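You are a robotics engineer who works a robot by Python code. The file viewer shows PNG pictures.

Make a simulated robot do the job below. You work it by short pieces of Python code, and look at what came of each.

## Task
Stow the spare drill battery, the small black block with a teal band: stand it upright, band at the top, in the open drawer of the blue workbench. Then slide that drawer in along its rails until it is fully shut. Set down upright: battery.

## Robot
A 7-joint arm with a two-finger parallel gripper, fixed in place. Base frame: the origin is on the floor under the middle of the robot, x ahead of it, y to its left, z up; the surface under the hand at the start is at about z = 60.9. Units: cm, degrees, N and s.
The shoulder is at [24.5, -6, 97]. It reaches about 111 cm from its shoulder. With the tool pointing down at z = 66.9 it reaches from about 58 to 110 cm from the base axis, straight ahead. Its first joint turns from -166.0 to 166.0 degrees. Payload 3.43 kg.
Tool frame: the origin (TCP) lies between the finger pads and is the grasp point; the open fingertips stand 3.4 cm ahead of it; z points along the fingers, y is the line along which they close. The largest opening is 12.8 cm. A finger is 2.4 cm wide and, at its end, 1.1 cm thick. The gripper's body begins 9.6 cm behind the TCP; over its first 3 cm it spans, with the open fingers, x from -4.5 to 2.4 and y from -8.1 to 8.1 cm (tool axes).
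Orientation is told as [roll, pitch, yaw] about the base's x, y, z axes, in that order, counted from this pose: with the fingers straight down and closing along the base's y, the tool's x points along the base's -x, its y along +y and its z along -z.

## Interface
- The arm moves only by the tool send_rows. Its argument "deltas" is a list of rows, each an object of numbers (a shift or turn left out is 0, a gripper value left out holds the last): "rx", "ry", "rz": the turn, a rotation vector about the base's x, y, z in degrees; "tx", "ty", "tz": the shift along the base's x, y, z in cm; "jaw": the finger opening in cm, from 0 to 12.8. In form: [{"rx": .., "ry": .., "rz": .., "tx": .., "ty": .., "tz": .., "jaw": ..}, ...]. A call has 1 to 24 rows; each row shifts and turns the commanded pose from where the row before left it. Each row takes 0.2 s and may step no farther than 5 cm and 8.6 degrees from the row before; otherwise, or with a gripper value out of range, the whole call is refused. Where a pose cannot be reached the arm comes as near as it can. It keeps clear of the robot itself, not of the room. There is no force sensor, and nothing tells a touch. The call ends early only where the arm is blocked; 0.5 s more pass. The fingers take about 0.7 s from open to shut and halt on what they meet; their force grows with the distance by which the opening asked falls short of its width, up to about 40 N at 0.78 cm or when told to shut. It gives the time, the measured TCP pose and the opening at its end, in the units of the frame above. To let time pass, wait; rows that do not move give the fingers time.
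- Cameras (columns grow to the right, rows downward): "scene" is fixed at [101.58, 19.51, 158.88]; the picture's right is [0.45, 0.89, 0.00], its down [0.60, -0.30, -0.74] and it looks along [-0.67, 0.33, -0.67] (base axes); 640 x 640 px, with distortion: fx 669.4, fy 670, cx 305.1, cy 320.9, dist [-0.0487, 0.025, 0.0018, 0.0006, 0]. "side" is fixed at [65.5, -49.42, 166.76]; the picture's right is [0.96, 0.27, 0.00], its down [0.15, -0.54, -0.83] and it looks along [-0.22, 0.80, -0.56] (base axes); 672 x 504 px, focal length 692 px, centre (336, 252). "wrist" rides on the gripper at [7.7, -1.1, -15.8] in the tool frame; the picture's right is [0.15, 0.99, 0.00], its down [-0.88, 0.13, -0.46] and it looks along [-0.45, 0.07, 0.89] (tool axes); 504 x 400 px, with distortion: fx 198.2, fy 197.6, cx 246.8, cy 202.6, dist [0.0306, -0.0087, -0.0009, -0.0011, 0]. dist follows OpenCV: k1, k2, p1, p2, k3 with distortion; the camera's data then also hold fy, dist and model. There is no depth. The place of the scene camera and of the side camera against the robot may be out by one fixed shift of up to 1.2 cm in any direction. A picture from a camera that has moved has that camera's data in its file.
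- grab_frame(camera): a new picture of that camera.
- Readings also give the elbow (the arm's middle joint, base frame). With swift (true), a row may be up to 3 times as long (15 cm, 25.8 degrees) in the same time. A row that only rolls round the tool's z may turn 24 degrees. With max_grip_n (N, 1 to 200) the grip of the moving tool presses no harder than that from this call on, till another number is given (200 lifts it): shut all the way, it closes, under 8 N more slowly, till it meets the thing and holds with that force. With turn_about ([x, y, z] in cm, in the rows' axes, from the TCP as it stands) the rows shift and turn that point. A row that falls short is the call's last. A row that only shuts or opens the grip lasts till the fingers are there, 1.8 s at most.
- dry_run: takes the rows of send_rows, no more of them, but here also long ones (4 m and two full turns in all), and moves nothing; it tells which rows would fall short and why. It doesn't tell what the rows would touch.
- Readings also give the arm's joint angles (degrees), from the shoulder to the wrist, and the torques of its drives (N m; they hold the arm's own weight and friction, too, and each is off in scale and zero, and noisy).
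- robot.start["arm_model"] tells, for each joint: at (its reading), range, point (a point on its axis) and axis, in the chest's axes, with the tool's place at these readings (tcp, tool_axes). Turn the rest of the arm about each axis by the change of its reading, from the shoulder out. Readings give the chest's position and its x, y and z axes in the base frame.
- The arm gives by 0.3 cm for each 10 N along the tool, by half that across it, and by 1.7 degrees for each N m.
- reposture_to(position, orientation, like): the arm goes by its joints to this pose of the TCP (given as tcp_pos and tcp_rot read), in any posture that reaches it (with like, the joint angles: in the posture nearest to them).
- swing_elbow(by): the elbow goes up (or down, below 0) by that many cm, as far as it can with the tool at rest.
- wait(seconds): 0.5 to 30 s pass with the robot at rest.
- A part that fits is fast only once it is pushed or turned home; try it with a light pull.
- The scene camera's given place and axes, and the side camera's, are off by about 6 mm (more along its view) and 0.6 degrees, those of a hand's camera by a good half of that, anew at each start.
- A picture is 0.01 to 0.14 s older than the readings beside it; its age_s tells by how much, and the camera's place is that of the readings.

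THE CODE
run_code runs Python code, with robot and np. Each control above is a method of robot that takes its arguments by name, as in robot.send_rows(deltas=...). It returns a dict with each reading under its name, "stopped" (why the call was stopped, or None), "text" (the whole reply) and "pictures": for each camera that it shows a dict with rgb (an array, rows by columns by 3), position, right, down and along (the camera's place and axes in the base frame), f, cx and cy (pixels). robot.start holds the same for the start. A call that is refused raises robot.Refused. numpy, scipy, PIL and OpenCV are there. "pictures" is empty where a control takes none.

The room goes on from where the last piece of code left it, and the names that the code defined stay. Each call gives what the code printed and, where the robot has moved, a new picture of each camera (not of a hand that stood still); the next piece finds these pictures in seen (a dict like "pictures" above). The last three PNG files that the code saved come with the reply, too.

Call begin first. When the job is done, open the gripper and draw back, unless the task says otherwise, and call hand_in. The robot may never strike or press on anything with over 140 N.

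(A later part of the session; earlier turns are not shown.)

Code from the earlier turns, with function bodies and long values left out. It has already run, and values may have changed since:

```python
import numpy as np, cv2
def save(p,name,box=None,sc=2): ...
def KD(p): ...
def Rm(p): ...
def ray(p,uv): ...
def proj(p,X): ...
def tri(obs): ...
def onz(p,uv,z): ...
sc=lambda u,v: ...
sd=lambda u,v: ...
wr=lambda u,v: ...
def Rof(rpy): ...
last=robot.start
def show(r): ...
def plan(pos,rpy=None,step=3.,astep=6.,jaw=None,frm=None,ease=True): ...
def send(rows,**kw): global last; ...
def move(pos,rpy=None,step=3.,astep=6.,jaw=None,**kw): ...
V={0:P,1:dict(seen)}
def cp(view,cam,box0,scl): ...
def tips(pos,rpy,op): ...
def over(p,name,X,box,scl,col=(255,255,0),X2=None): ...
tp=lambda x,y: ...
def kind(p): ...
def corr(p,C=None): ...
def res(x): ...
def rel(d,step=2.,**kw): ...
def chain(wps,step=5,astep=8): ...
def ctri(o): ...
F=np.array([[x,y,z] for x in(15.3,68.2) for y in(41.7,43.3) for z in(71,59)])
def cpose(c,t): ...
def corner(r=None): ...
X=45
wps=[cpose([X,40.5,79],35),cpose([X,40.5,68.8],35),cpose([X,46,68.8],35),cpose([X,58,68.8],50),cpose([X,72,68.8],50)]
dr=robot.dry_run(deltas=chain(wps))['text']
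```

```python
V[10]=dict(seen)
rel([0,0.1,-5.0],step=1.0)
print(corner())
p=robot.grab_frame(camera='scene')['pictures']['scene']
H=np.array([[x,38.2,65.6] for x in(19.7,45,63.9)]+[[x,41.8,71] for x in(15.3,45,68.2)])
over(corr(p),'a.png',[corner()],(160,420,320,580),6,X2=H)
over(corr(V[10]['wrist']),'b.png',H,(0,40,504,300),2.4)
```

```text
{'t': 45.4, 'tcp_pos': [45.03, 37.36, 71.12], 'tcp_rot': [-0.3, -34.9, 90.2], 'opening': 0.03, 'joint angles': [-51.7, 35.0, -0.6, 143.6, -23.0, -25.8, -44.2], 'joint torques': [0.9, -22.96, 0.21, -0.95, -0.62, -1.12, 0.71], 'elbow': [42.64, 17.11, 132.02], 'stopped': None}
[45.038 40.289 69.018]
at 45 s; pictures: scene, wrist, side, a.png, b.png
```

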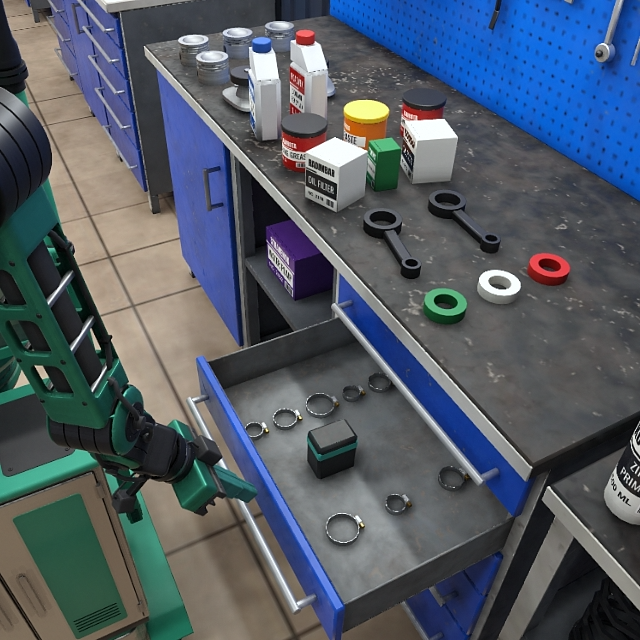

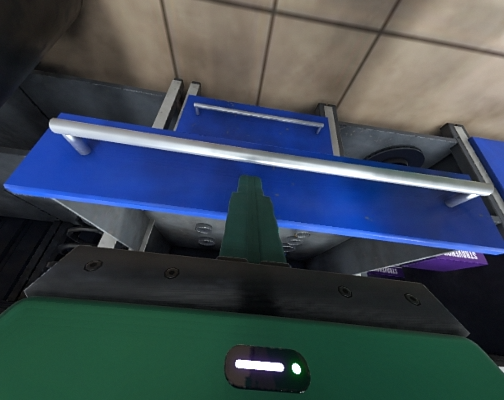

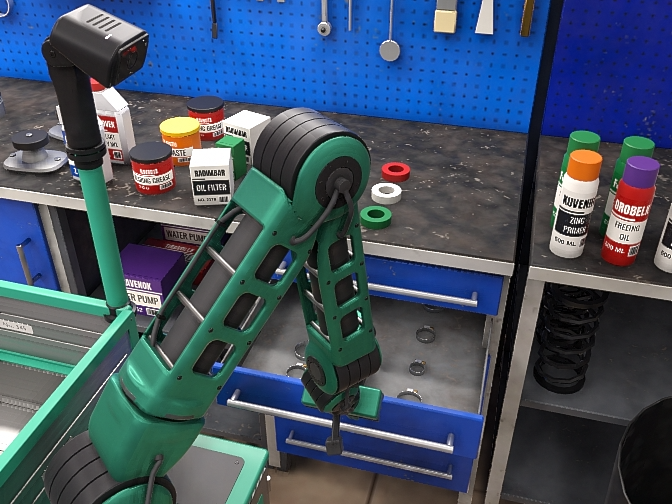

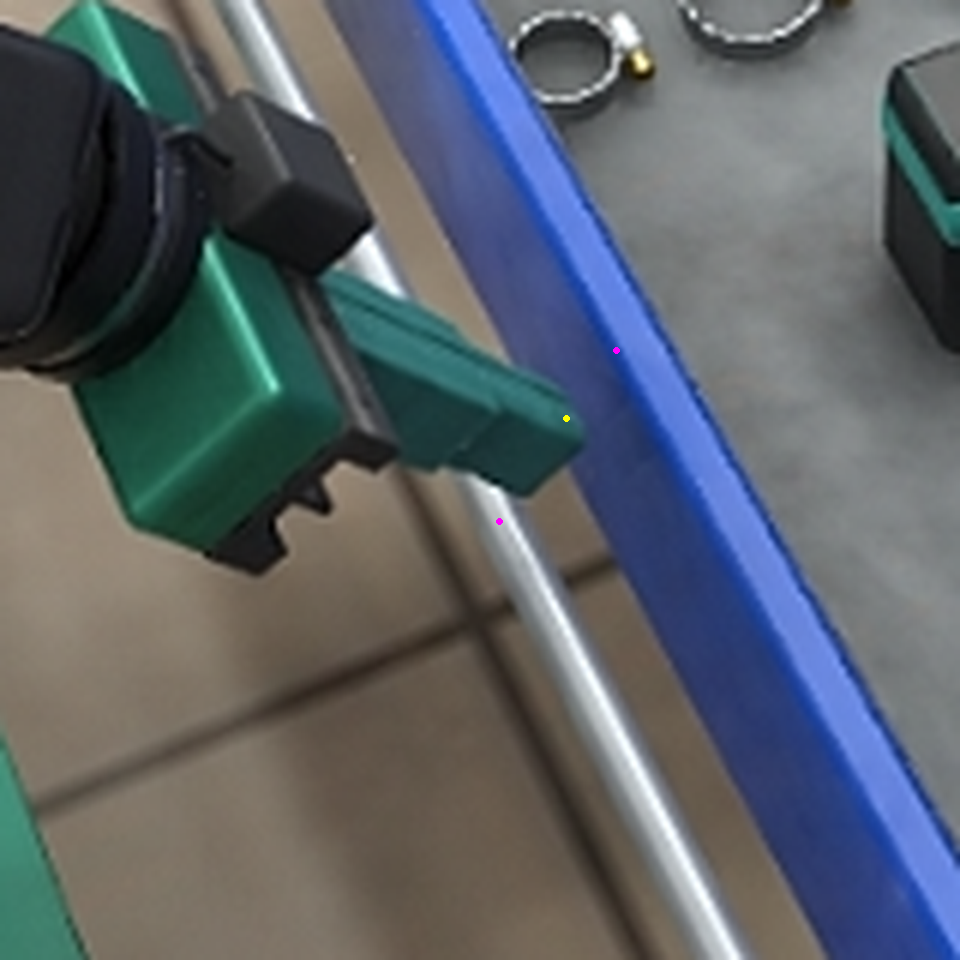

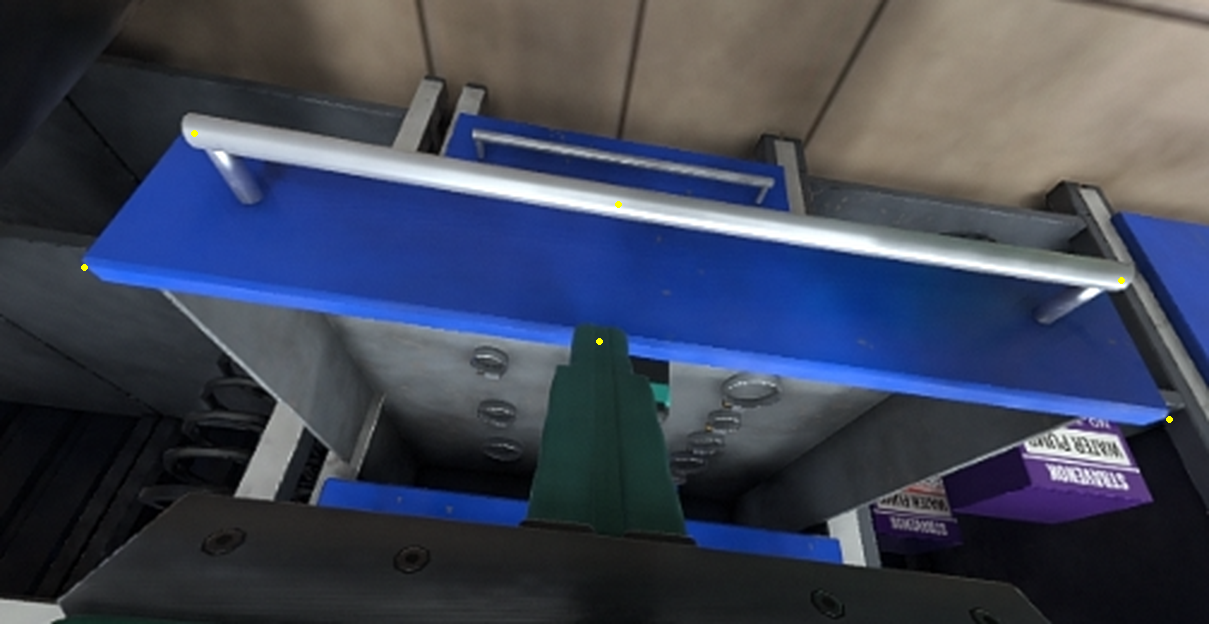

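```python
V[11]=dict(seen)
rel([0,1.0,-0.5],step=0.5)
rel([0,4.5,0],step=0.35)
print(corner())
```

```text
{'t': 46.9, 'tcp_pos': [45.02, 38.49, 70.66], 'tcp_rot': [-0.3, -34.9, 90.2], 'opening': 0.03, 'joint angles': [-52.4, 35.9, -0.3, 142.3, -22.3, -25.8, -43.0], 'joint torques': [0.23, -23.58, 0.61, -2.06, -0.38, -1.02, 0.83], 'elbow': [42.86, 17.66, 131.18], 'stopped': None}
{'t': 50.4, 'tcp_pos': [44.96, 42.88, 70.63], 'tcp_rot': [-0.3, -34.7, 90.3], 'opening': 0.03, 'joint angles': [-56.4, 36.7, 1.0, 136.5, -18.1, -22.6, -35.9], 'joint torques': [-0.37, -25.22, 1.62, -4.62, -1.16, -1.43, 0.78], 'elbow': [41.2, 19.31, 131.17], 'stopped': None}
[44.963 45.802 68.518]
at 50 s; pictures: scene, wrist, side
```

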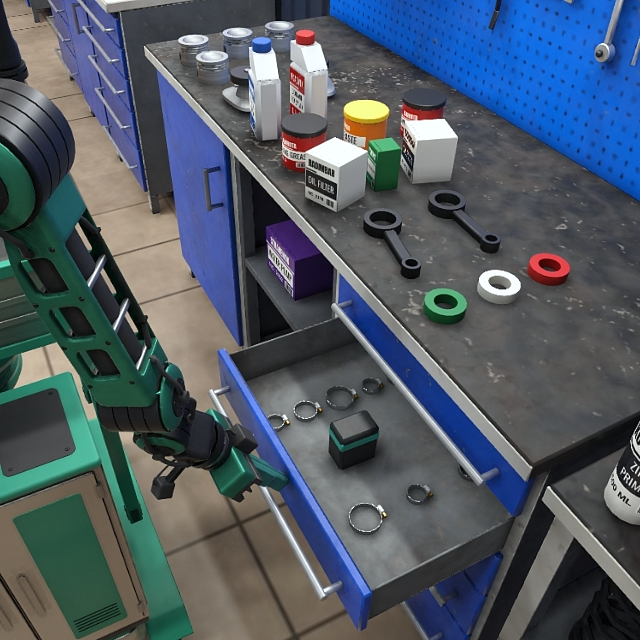

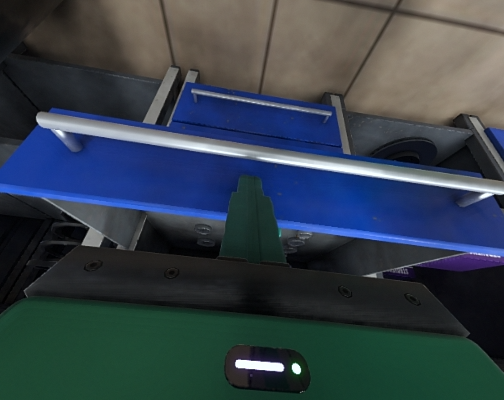

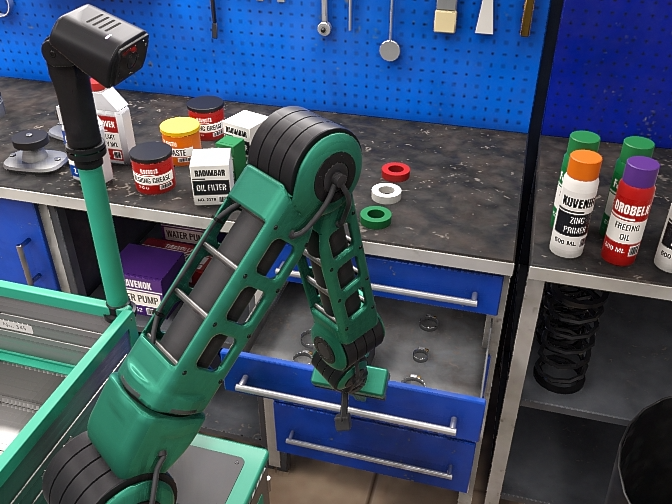

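```python
V[12]=dict(seen)
def cmove(c1,t1,n):
    c0=corner();t0=-last['tcp_rot'][1]
    w=np.array([.33,.67]+[1]*(n-4)+[.67,.33]);s=np.concatenate([[0],np.cumsum(w)/w.sum()])
    ps=[cpose(c0+(np.array(c1)-c0)*a,t0+(t1-t0)*a)[0] for a in s]
    return [dict(tx=float(d[0]),ty=float(d[1]),tz=float(d[2]),rx=float((t1-t0)*ds)) for d,ds in zip(np.diff(ps,axis=0),np.diff(s))]
rows=cmove([45,57,68.5],52,24)
dr=robot.dry_run(deltas=rows)['text'];print(dr)
if dr.startswith('every'): send(rows);print(corner())
```

```text
every row is in reach
{'t': 55.7, 'tcp_pos': [44.83, 53.51, 69.75], 'tcp_rot': [-0.6, -52.5, 90.3], 'opening': 0.03, 'joint angles': [-54.5, 48.3, 5.1, 127.6, -28.4, -39.1, -43.5], 'joint torques': [-0.23, -28.19, 1.54, -3.71, -1.01, -1.28, 0.75], 'elbow': [45.67, 24.08, 124.11], 'stopped': None}
[44.848 56.938 68.632]
at 56 s; pictures: scene, wrist, side
```

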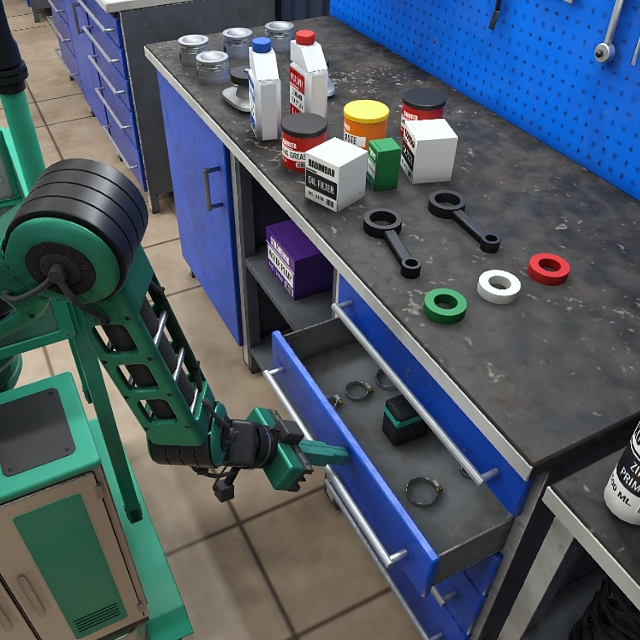

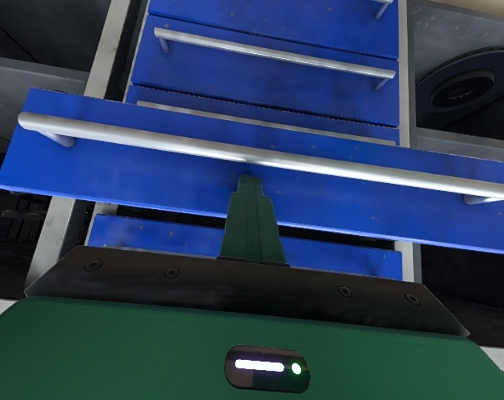

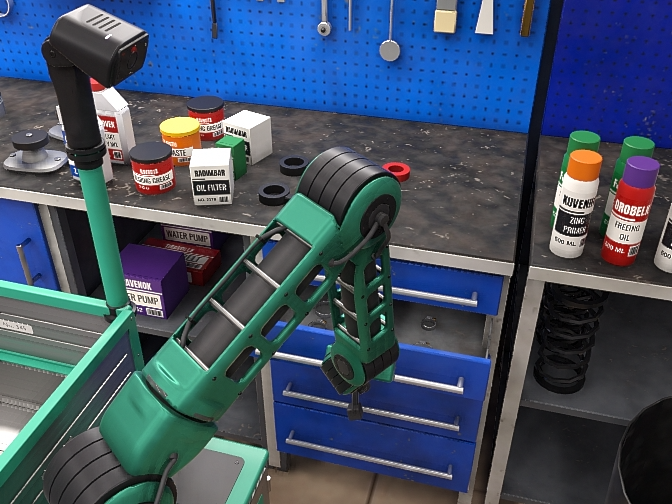

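```python
V[13]=dict(seen)
rel([0,6,0],step=0.5)
p=robot.grab_frame(camera='scene')['pictures']['scene'];save(p,'a.png',(300,300,540,600),3.5)
if not last['stopped'] and abs(last['joint torques'][5])<3: rel([0,5.6,0],step=0.5)
print(corner())
```

```text
{'t': 59.0, 'tcp_pos': [45.07, 59.6, 69.68], 'tcp_rot': [-0.4, -52.3, 90.5], 'opening': 0.03, 'joint angles': [-59.0, 49.6, 5.4, 118.9, -22.2, -34.4, -34.6], 'joint torques': [0.64, -30.27, 1.33, -7.47, -0.51, -1.48, 0.74], 'elbow': [43.43, 26.33, 123.27], 'stopped': None}
{'t': 62.3, 'tcp_pos': [44.98, 65.29, 69.7], 'tcp_rot': [-0.5, -52.3, 90.3], 'opening': 0.03, 'joint angles': [-61.6, 51.6, 6.7, 110.4, -17.1, -29.4, -28.9], 'joint torques': [-0.21, -33.06, 2.57, -9.21, -1.0, -1.76, 0.72], 'elbow': [42.15, 28.29, 122.07], 'stopped': None}
[44.992 68.714 68.57 ]
at 62 s; pictures: scene, wrist, side, a.png
```

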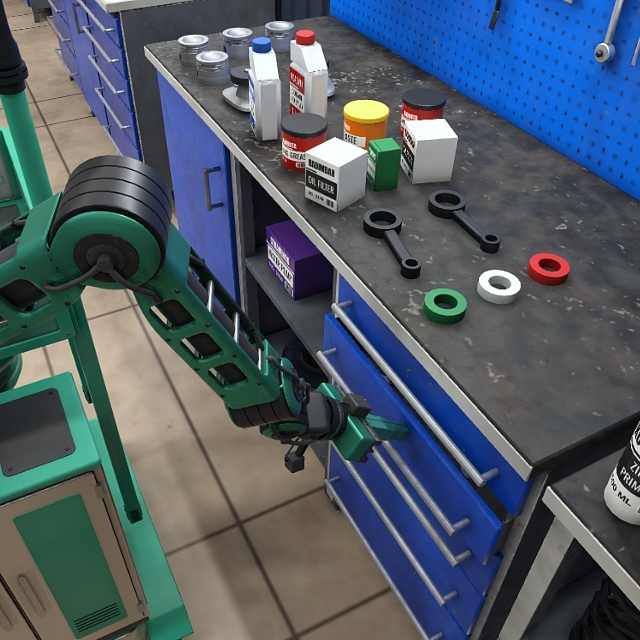

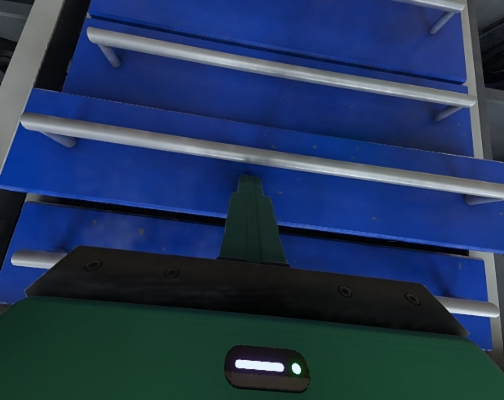

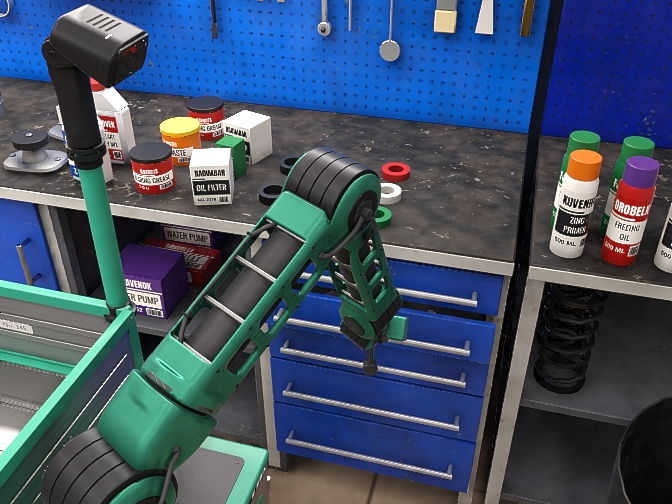

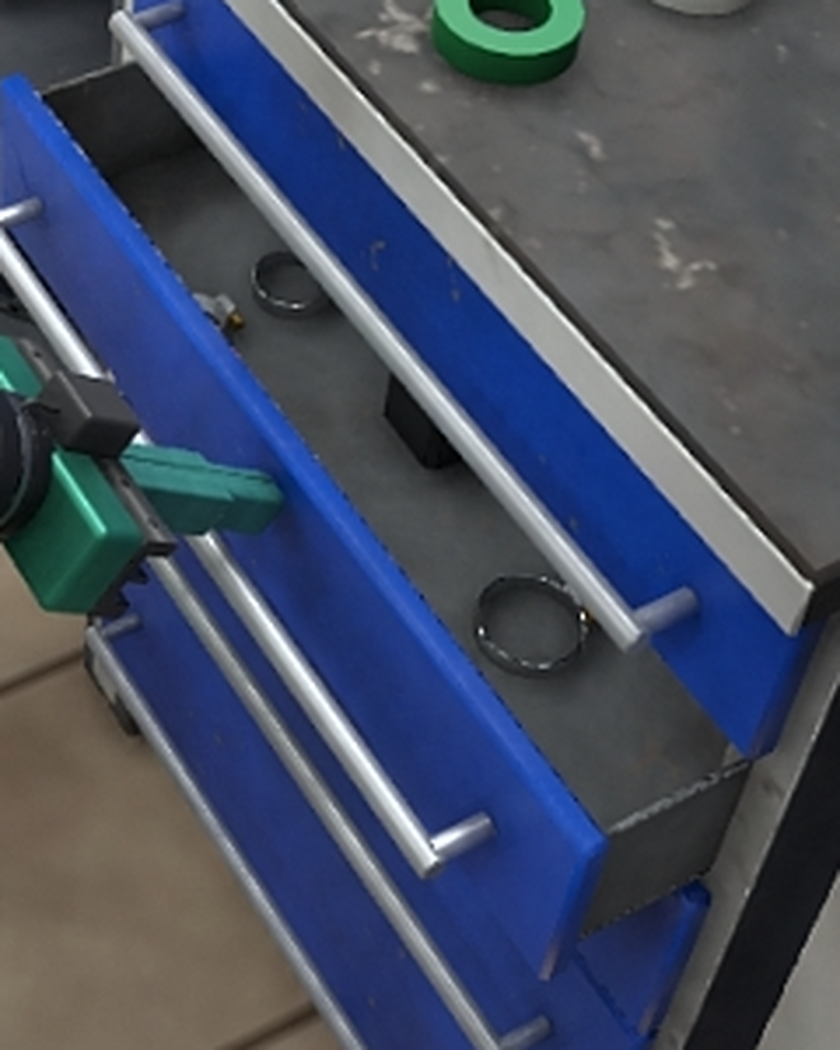

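```python
V[14]=dict(seen)
print('battery foot at start',onz(corr(V[9]['scene']),(170+527/3.5-.5,330+519/3.5-.5),61.0),'later',onz(corr(p),(300+432/3.5-.5,300+468/3.5-.5),61.0))
rel([0,2.0,0],step=0.3);print(corner())
for i in range(9):
    send([dict(ty=0.1),dict(ty=0.1),{},{}]);print('   ',corner())
    if last['stopped'] or abs(last['joint torques'][5])>3.4: print('stop felt');break
```

```text
battery foot at start [42.883 53.295 61.   ] later [42.766 74.747 61.   ]
{'t': 64.5, 'tcp_pos': [44.98, 67.09, 69.61], 'tcp_rot': [-0.4, -52.4, 90.3], 'opening': 0.03, 'joint angles': [-62.3, 52.7, 7.2, 107.1, -15.9, -27.6, -27.5], 'joint torques': [-0.07, -32.64, 1.34, -10.18, -0.39, -1.55, 0.91], 'elbow': [42.17, 28.47, 121.38], 'stopped': None}
[44.986 70.516 68.486]
{'t': 65.4, 'tcp_pos': [44.89, 67.29, 69.73], 'tcp_rot': [-0.4, -52.4, 90.3], 'opening': 0.03, 'joint angles': [-62.4, 52.8, 7.2, 106.9, -15.8, -27.5, -27.4], 'joint torques': [0.4, -33.35, 1.87, -9.76, -0.47, -1.72, 0.79], 'elbow': [41.99, 28.59, 121.32], 'stopped': None}
    [44.896 70.716 68.606]
{'t': 66.3, 'tcp_pos': [45.01, 67.59, 69.67], 'tcp_rot': [-0.5, -52.4, 90.3], 'opening': 0.03, 'joint angles': [-62.5, 53.0, 7.3, 106.3, -15.4, -27.3, -27.1], 'joint torques': [0.75, -33.0, 1.67, -7.25, -0.44, -1.54, 0.74], 'elbow': [42.14, 28.77, 120.95], 'stopped': None}
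    [45.022 71.016 68.546]
{'t': 67.2, 'tcp_pos': [44.88, 67.83, 69.62], 'tcp_rot': [-0.4, -52.4, 90.3], 'opening': 0.03, 'joint angles': [-62.6, 53.0, 7.3, 106.1, -15.3, -27.1, -26.9], 'joint torques': [0.38, -33.7, 0.72, -7.32, -0.41, -1.49, 0.78], 'elbow': [41.94, 28.85, 121.13], 'stopped': None}
    [44.886 71.256 68.496]
{'t': 68.1, 'tcp_pos': [44.93, 68.06, 69.45], 'tcp_rot': [-0.4, -52.4, 90.3], 'opening': 0.03, 'joint angles': [-62.6, 53.2, 7.3, 105.8, -15.2, -27.0, -26.9], 'joint torques': [0.86, -33.83, 1.22, -7.96, -0.42, -1.46, 0.76], 'elbow': [42.13, 28.97, 121.22], 'stopped': None}
    [44.936 71.486 68.326]
{'t': 69.0, 'tcp_pos': [45.02, 68.03, 69.7], 'tcp_rot': [-0.5, -52.4, 90.3], 'opening': 0.03, 'joint angles': [-62.7, 53.2, 7.4, 105.6, -15.1, -26.8, -26.8], 'joint torques': [0.41, -33.33, 1.34, -8.34, -0.53, -1.61, 0.68], 'elbow': [42.13, 28.97, 121.22], 'stopped': None}
    [45.032 71.456 68.576]
{'t': 69.9, 'tcp_pos': [45.03, 68.04, 69.7], 'tcp_rot': [-0.4, -52.3, 90.3], 'opening': 0.03, 'joint angles': [-62.7, 53.2, 7.4, 105.6, -15.1, -26.7, -26.8], 'joint torques': [-0.46, -33.7, 1.74, -11.4, -0.64, -1.89, 0.79], 'elbow': [42.13, 28.97, 121.22], 'stopped': None}
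    [45.036 71.464 68.57 ]
{'t': 70.8, 'tcp_pos': [45.03, 68.04, 69.71], 'tcp_rot': [-0.4, -52.2, 90.3], 'opening': 0.03, 'joint angles': [-62.7, 53.1, 7.4, 105.5, -15.0, -26.4, -26.7], 'joint torques': [-1.1, -34.13, 1.93, -14.77, -0.74, -2.33, 0.77], 'elbow': [41.74, 28.93, 121.01], 'stopped': None}
    [45.036 71.462 68.574]
{'t': 71.7, 'tcp_pos': [45.03, 68.05, 69.73], 'tcp_rot': [-0.5, -51.9, 90.3], 'opening': 0.03, 'joint angles': [-62.8, 53.0, 7.4, 105.4, -14.8, -26.0, -26.5], 'joint torques': [-1.71, -35.82, 3.01, -19.44, -1.18, -3.13, 0.78], 'elbow': [41.8, 28.61, 121.11], 'stopped': None}
    [45.042 71.466 68.576]
{'t': 72.6, 'tcp_pos': [45.03, 68.05, 69.74], 'tcp_rot': [-0.4, -51.7, 90.3], 'opening': 0.03, 'joint angles': [-62.8, 53.0, 7.4, 105.3, -14.7, -25.7, -26.4], 'joint torques': [-2.37, -37.18, 3.68, -22.26, -1.34, -3.86, 0.85], 'elbow': [41.8, 28.61, 121.11], 'stopped': None}
    [45.036 71.462 68.575]
stop felt
at 73 s; pictures: scene, wrist, side
```

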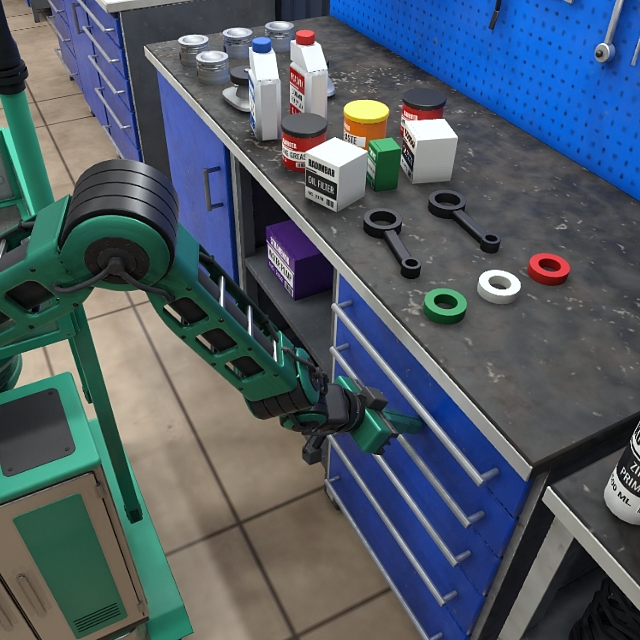

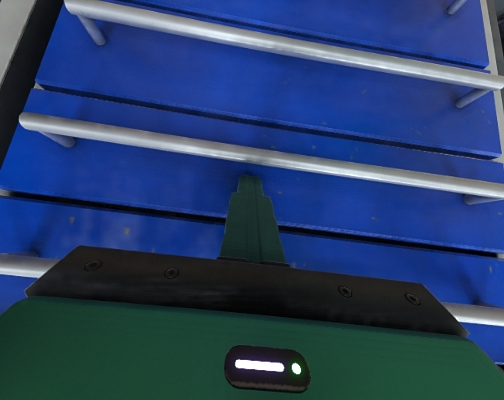

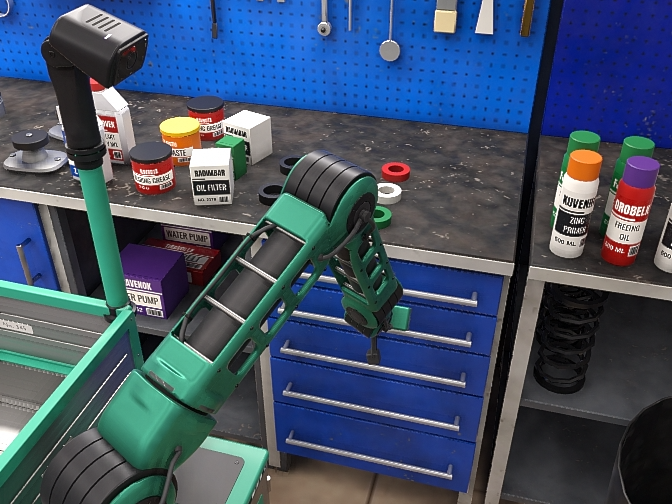

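```python
V[15]=dict(seen)
rel([0,-2,0.2],step=0.5)
rel([0,-12,3],step=1.5)
move([36,50,100],[0,-25,90],step=2.5,astep=4,jaw=12.8)
last=robot.wait(seconds=3)
ps=robot.grab_frame(camera='scene')['pictures']['scene'];pd=robot.grab_frame(camera='side')['pictures']['side']
Hh=np.array([[x,67.9,z] for x in(19.75,63.85) for z in(77,65.6)])
over(corr(ps),'a.png',Hh,(310,260,560,640),3)
over(corr(pd),'b.png',Hh,(240,220,530,500),3.5)
```

```text
{'t': 74.6, 'tcp_pos': [44.95, 66.97, 69.96], 'tcp_rot': [-0.5, -52.5, 90.4], 'opening': 0.03, 'joint angles': [-62.1, 52.4, 7.4, 107.5, -15.7, -27.6, -27.5], 'joint torques': [0.9, -33.29, 1.32, -7.96, -0.56, -1.41, 0.66], 'elbow': [41.96, 28.55, 122.01], 'stopped': None}
{'t': 77.5, 'tcp_pos': [45.07, 55.12, 72.79], 'tcp_rot': [-0.5, -52.5, 90.4], 'opening': 0.03, 'joint angles': [-55.7, 44.0, 5.5, 126.7, -25.2, -35.2, -38.6], 'joint torques': [0.04, -27.85, 1.35, -4.17, -0.61, -1.24, 0.74], 'elbow': [43.57, 23.04, 126.93], 'stopped': None}
{'t': 80.9, 'tcp_pos': [35.72, 49.98, 100.13], 'tcp_rot': [-0.1, -24.9, 89.9], 'opening': 12.78, 'joint angles': [-67.9, 7.7, 10.5, 115.0, -3.4, 32.8, -9.6], 'joint torques': [0.51, -17.55, 0.04, -14.5, 0.25, -1.05, 0.79], 'elbow': [27.97, 3.79, 141.65], 'stopped': None}
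at 84 s; pictures: scene, wrist, side, a.png, b.png
```

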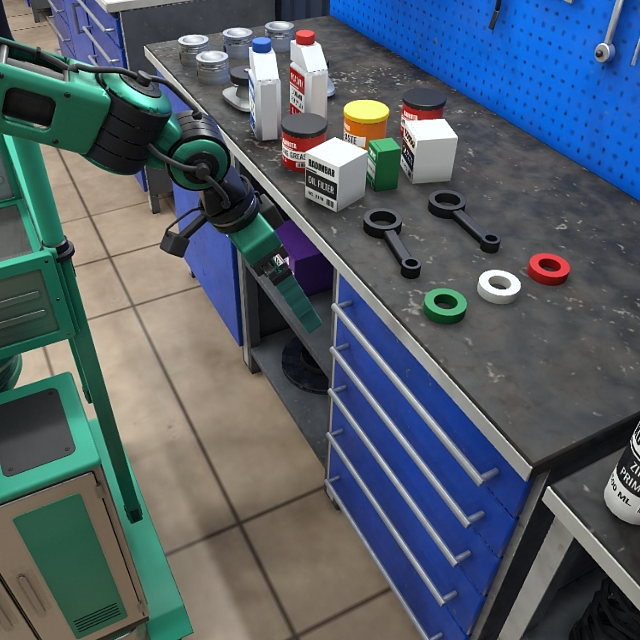

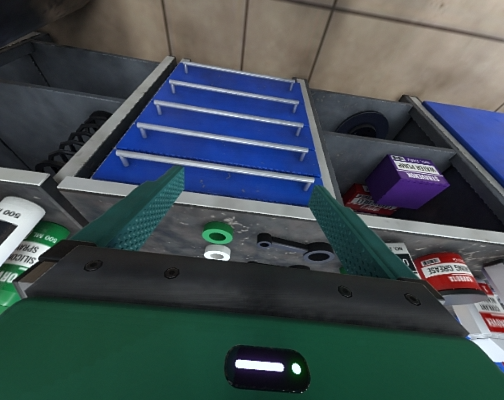

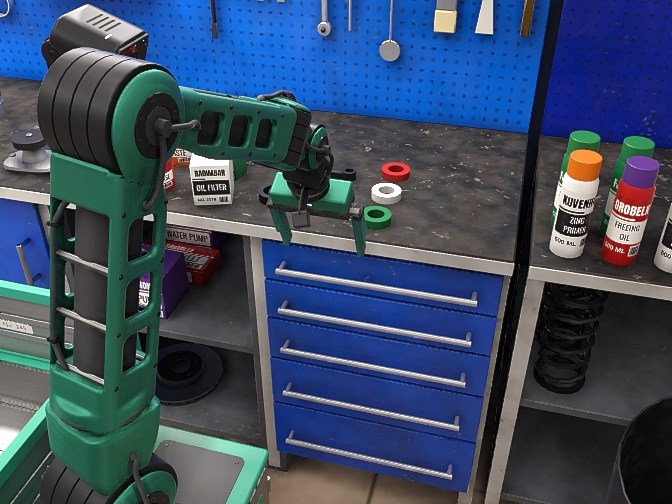

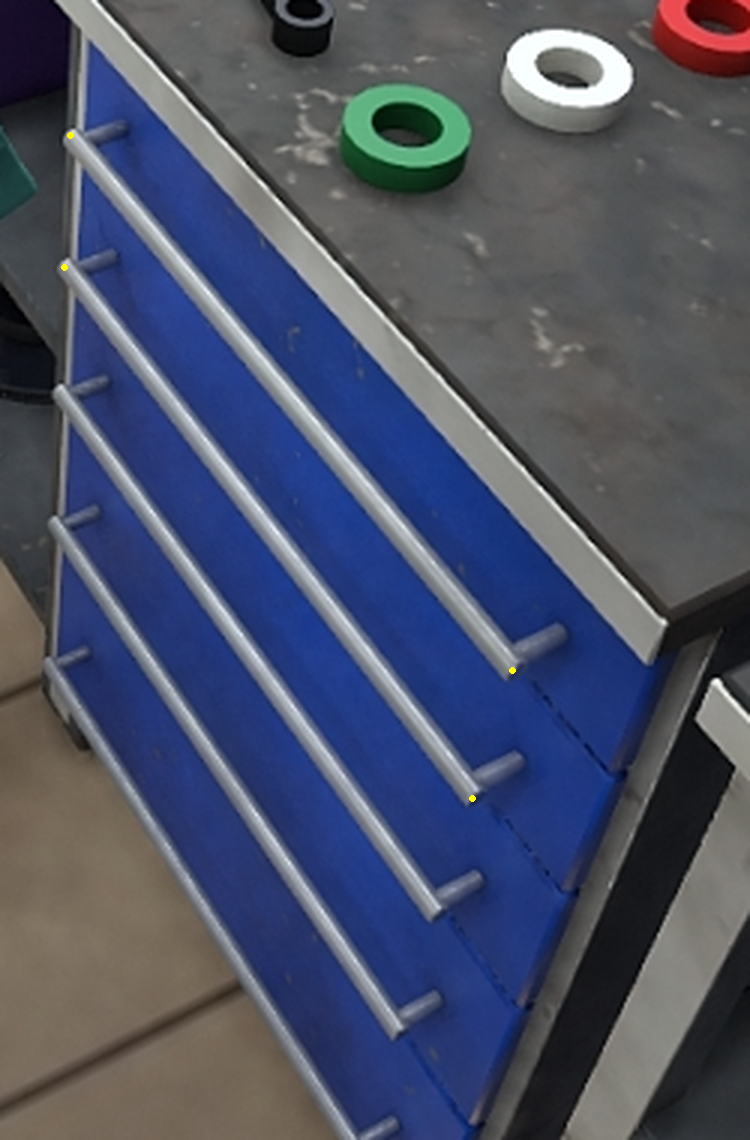

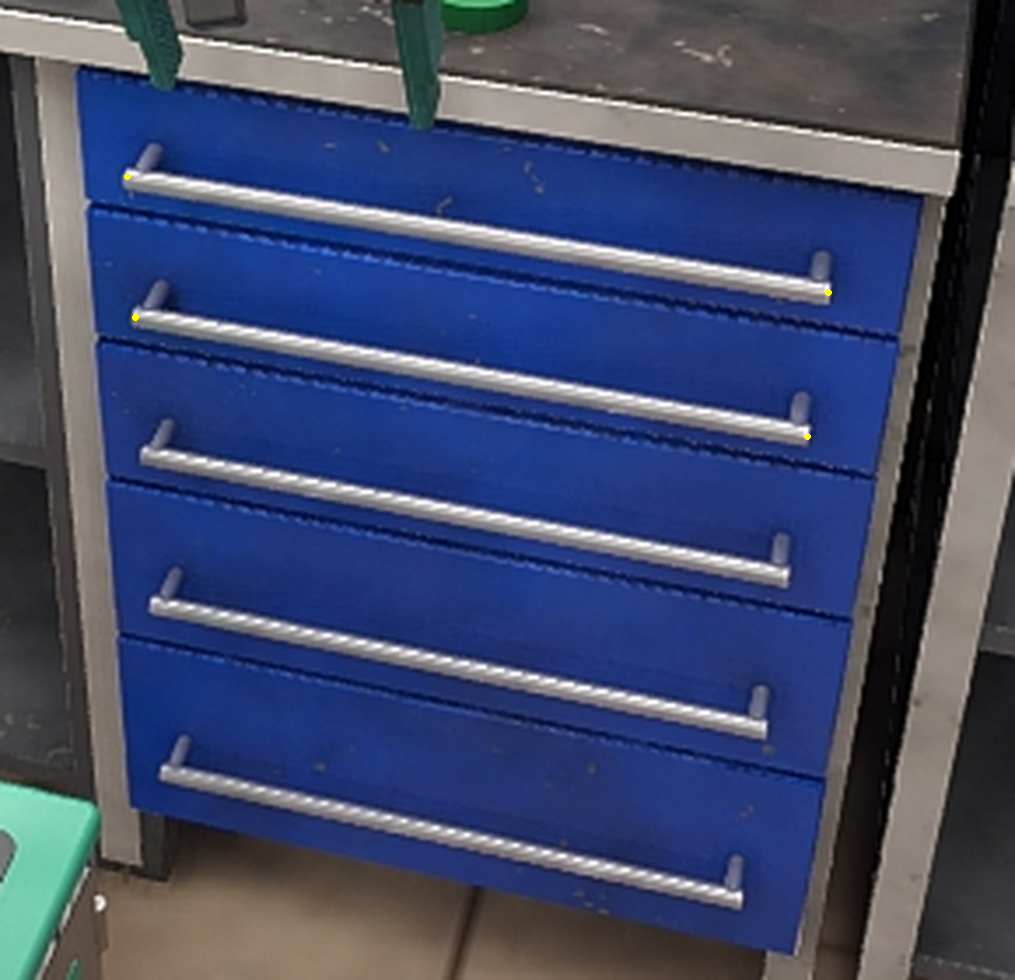

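Request:
hand_in()

```text
Handed in.
```

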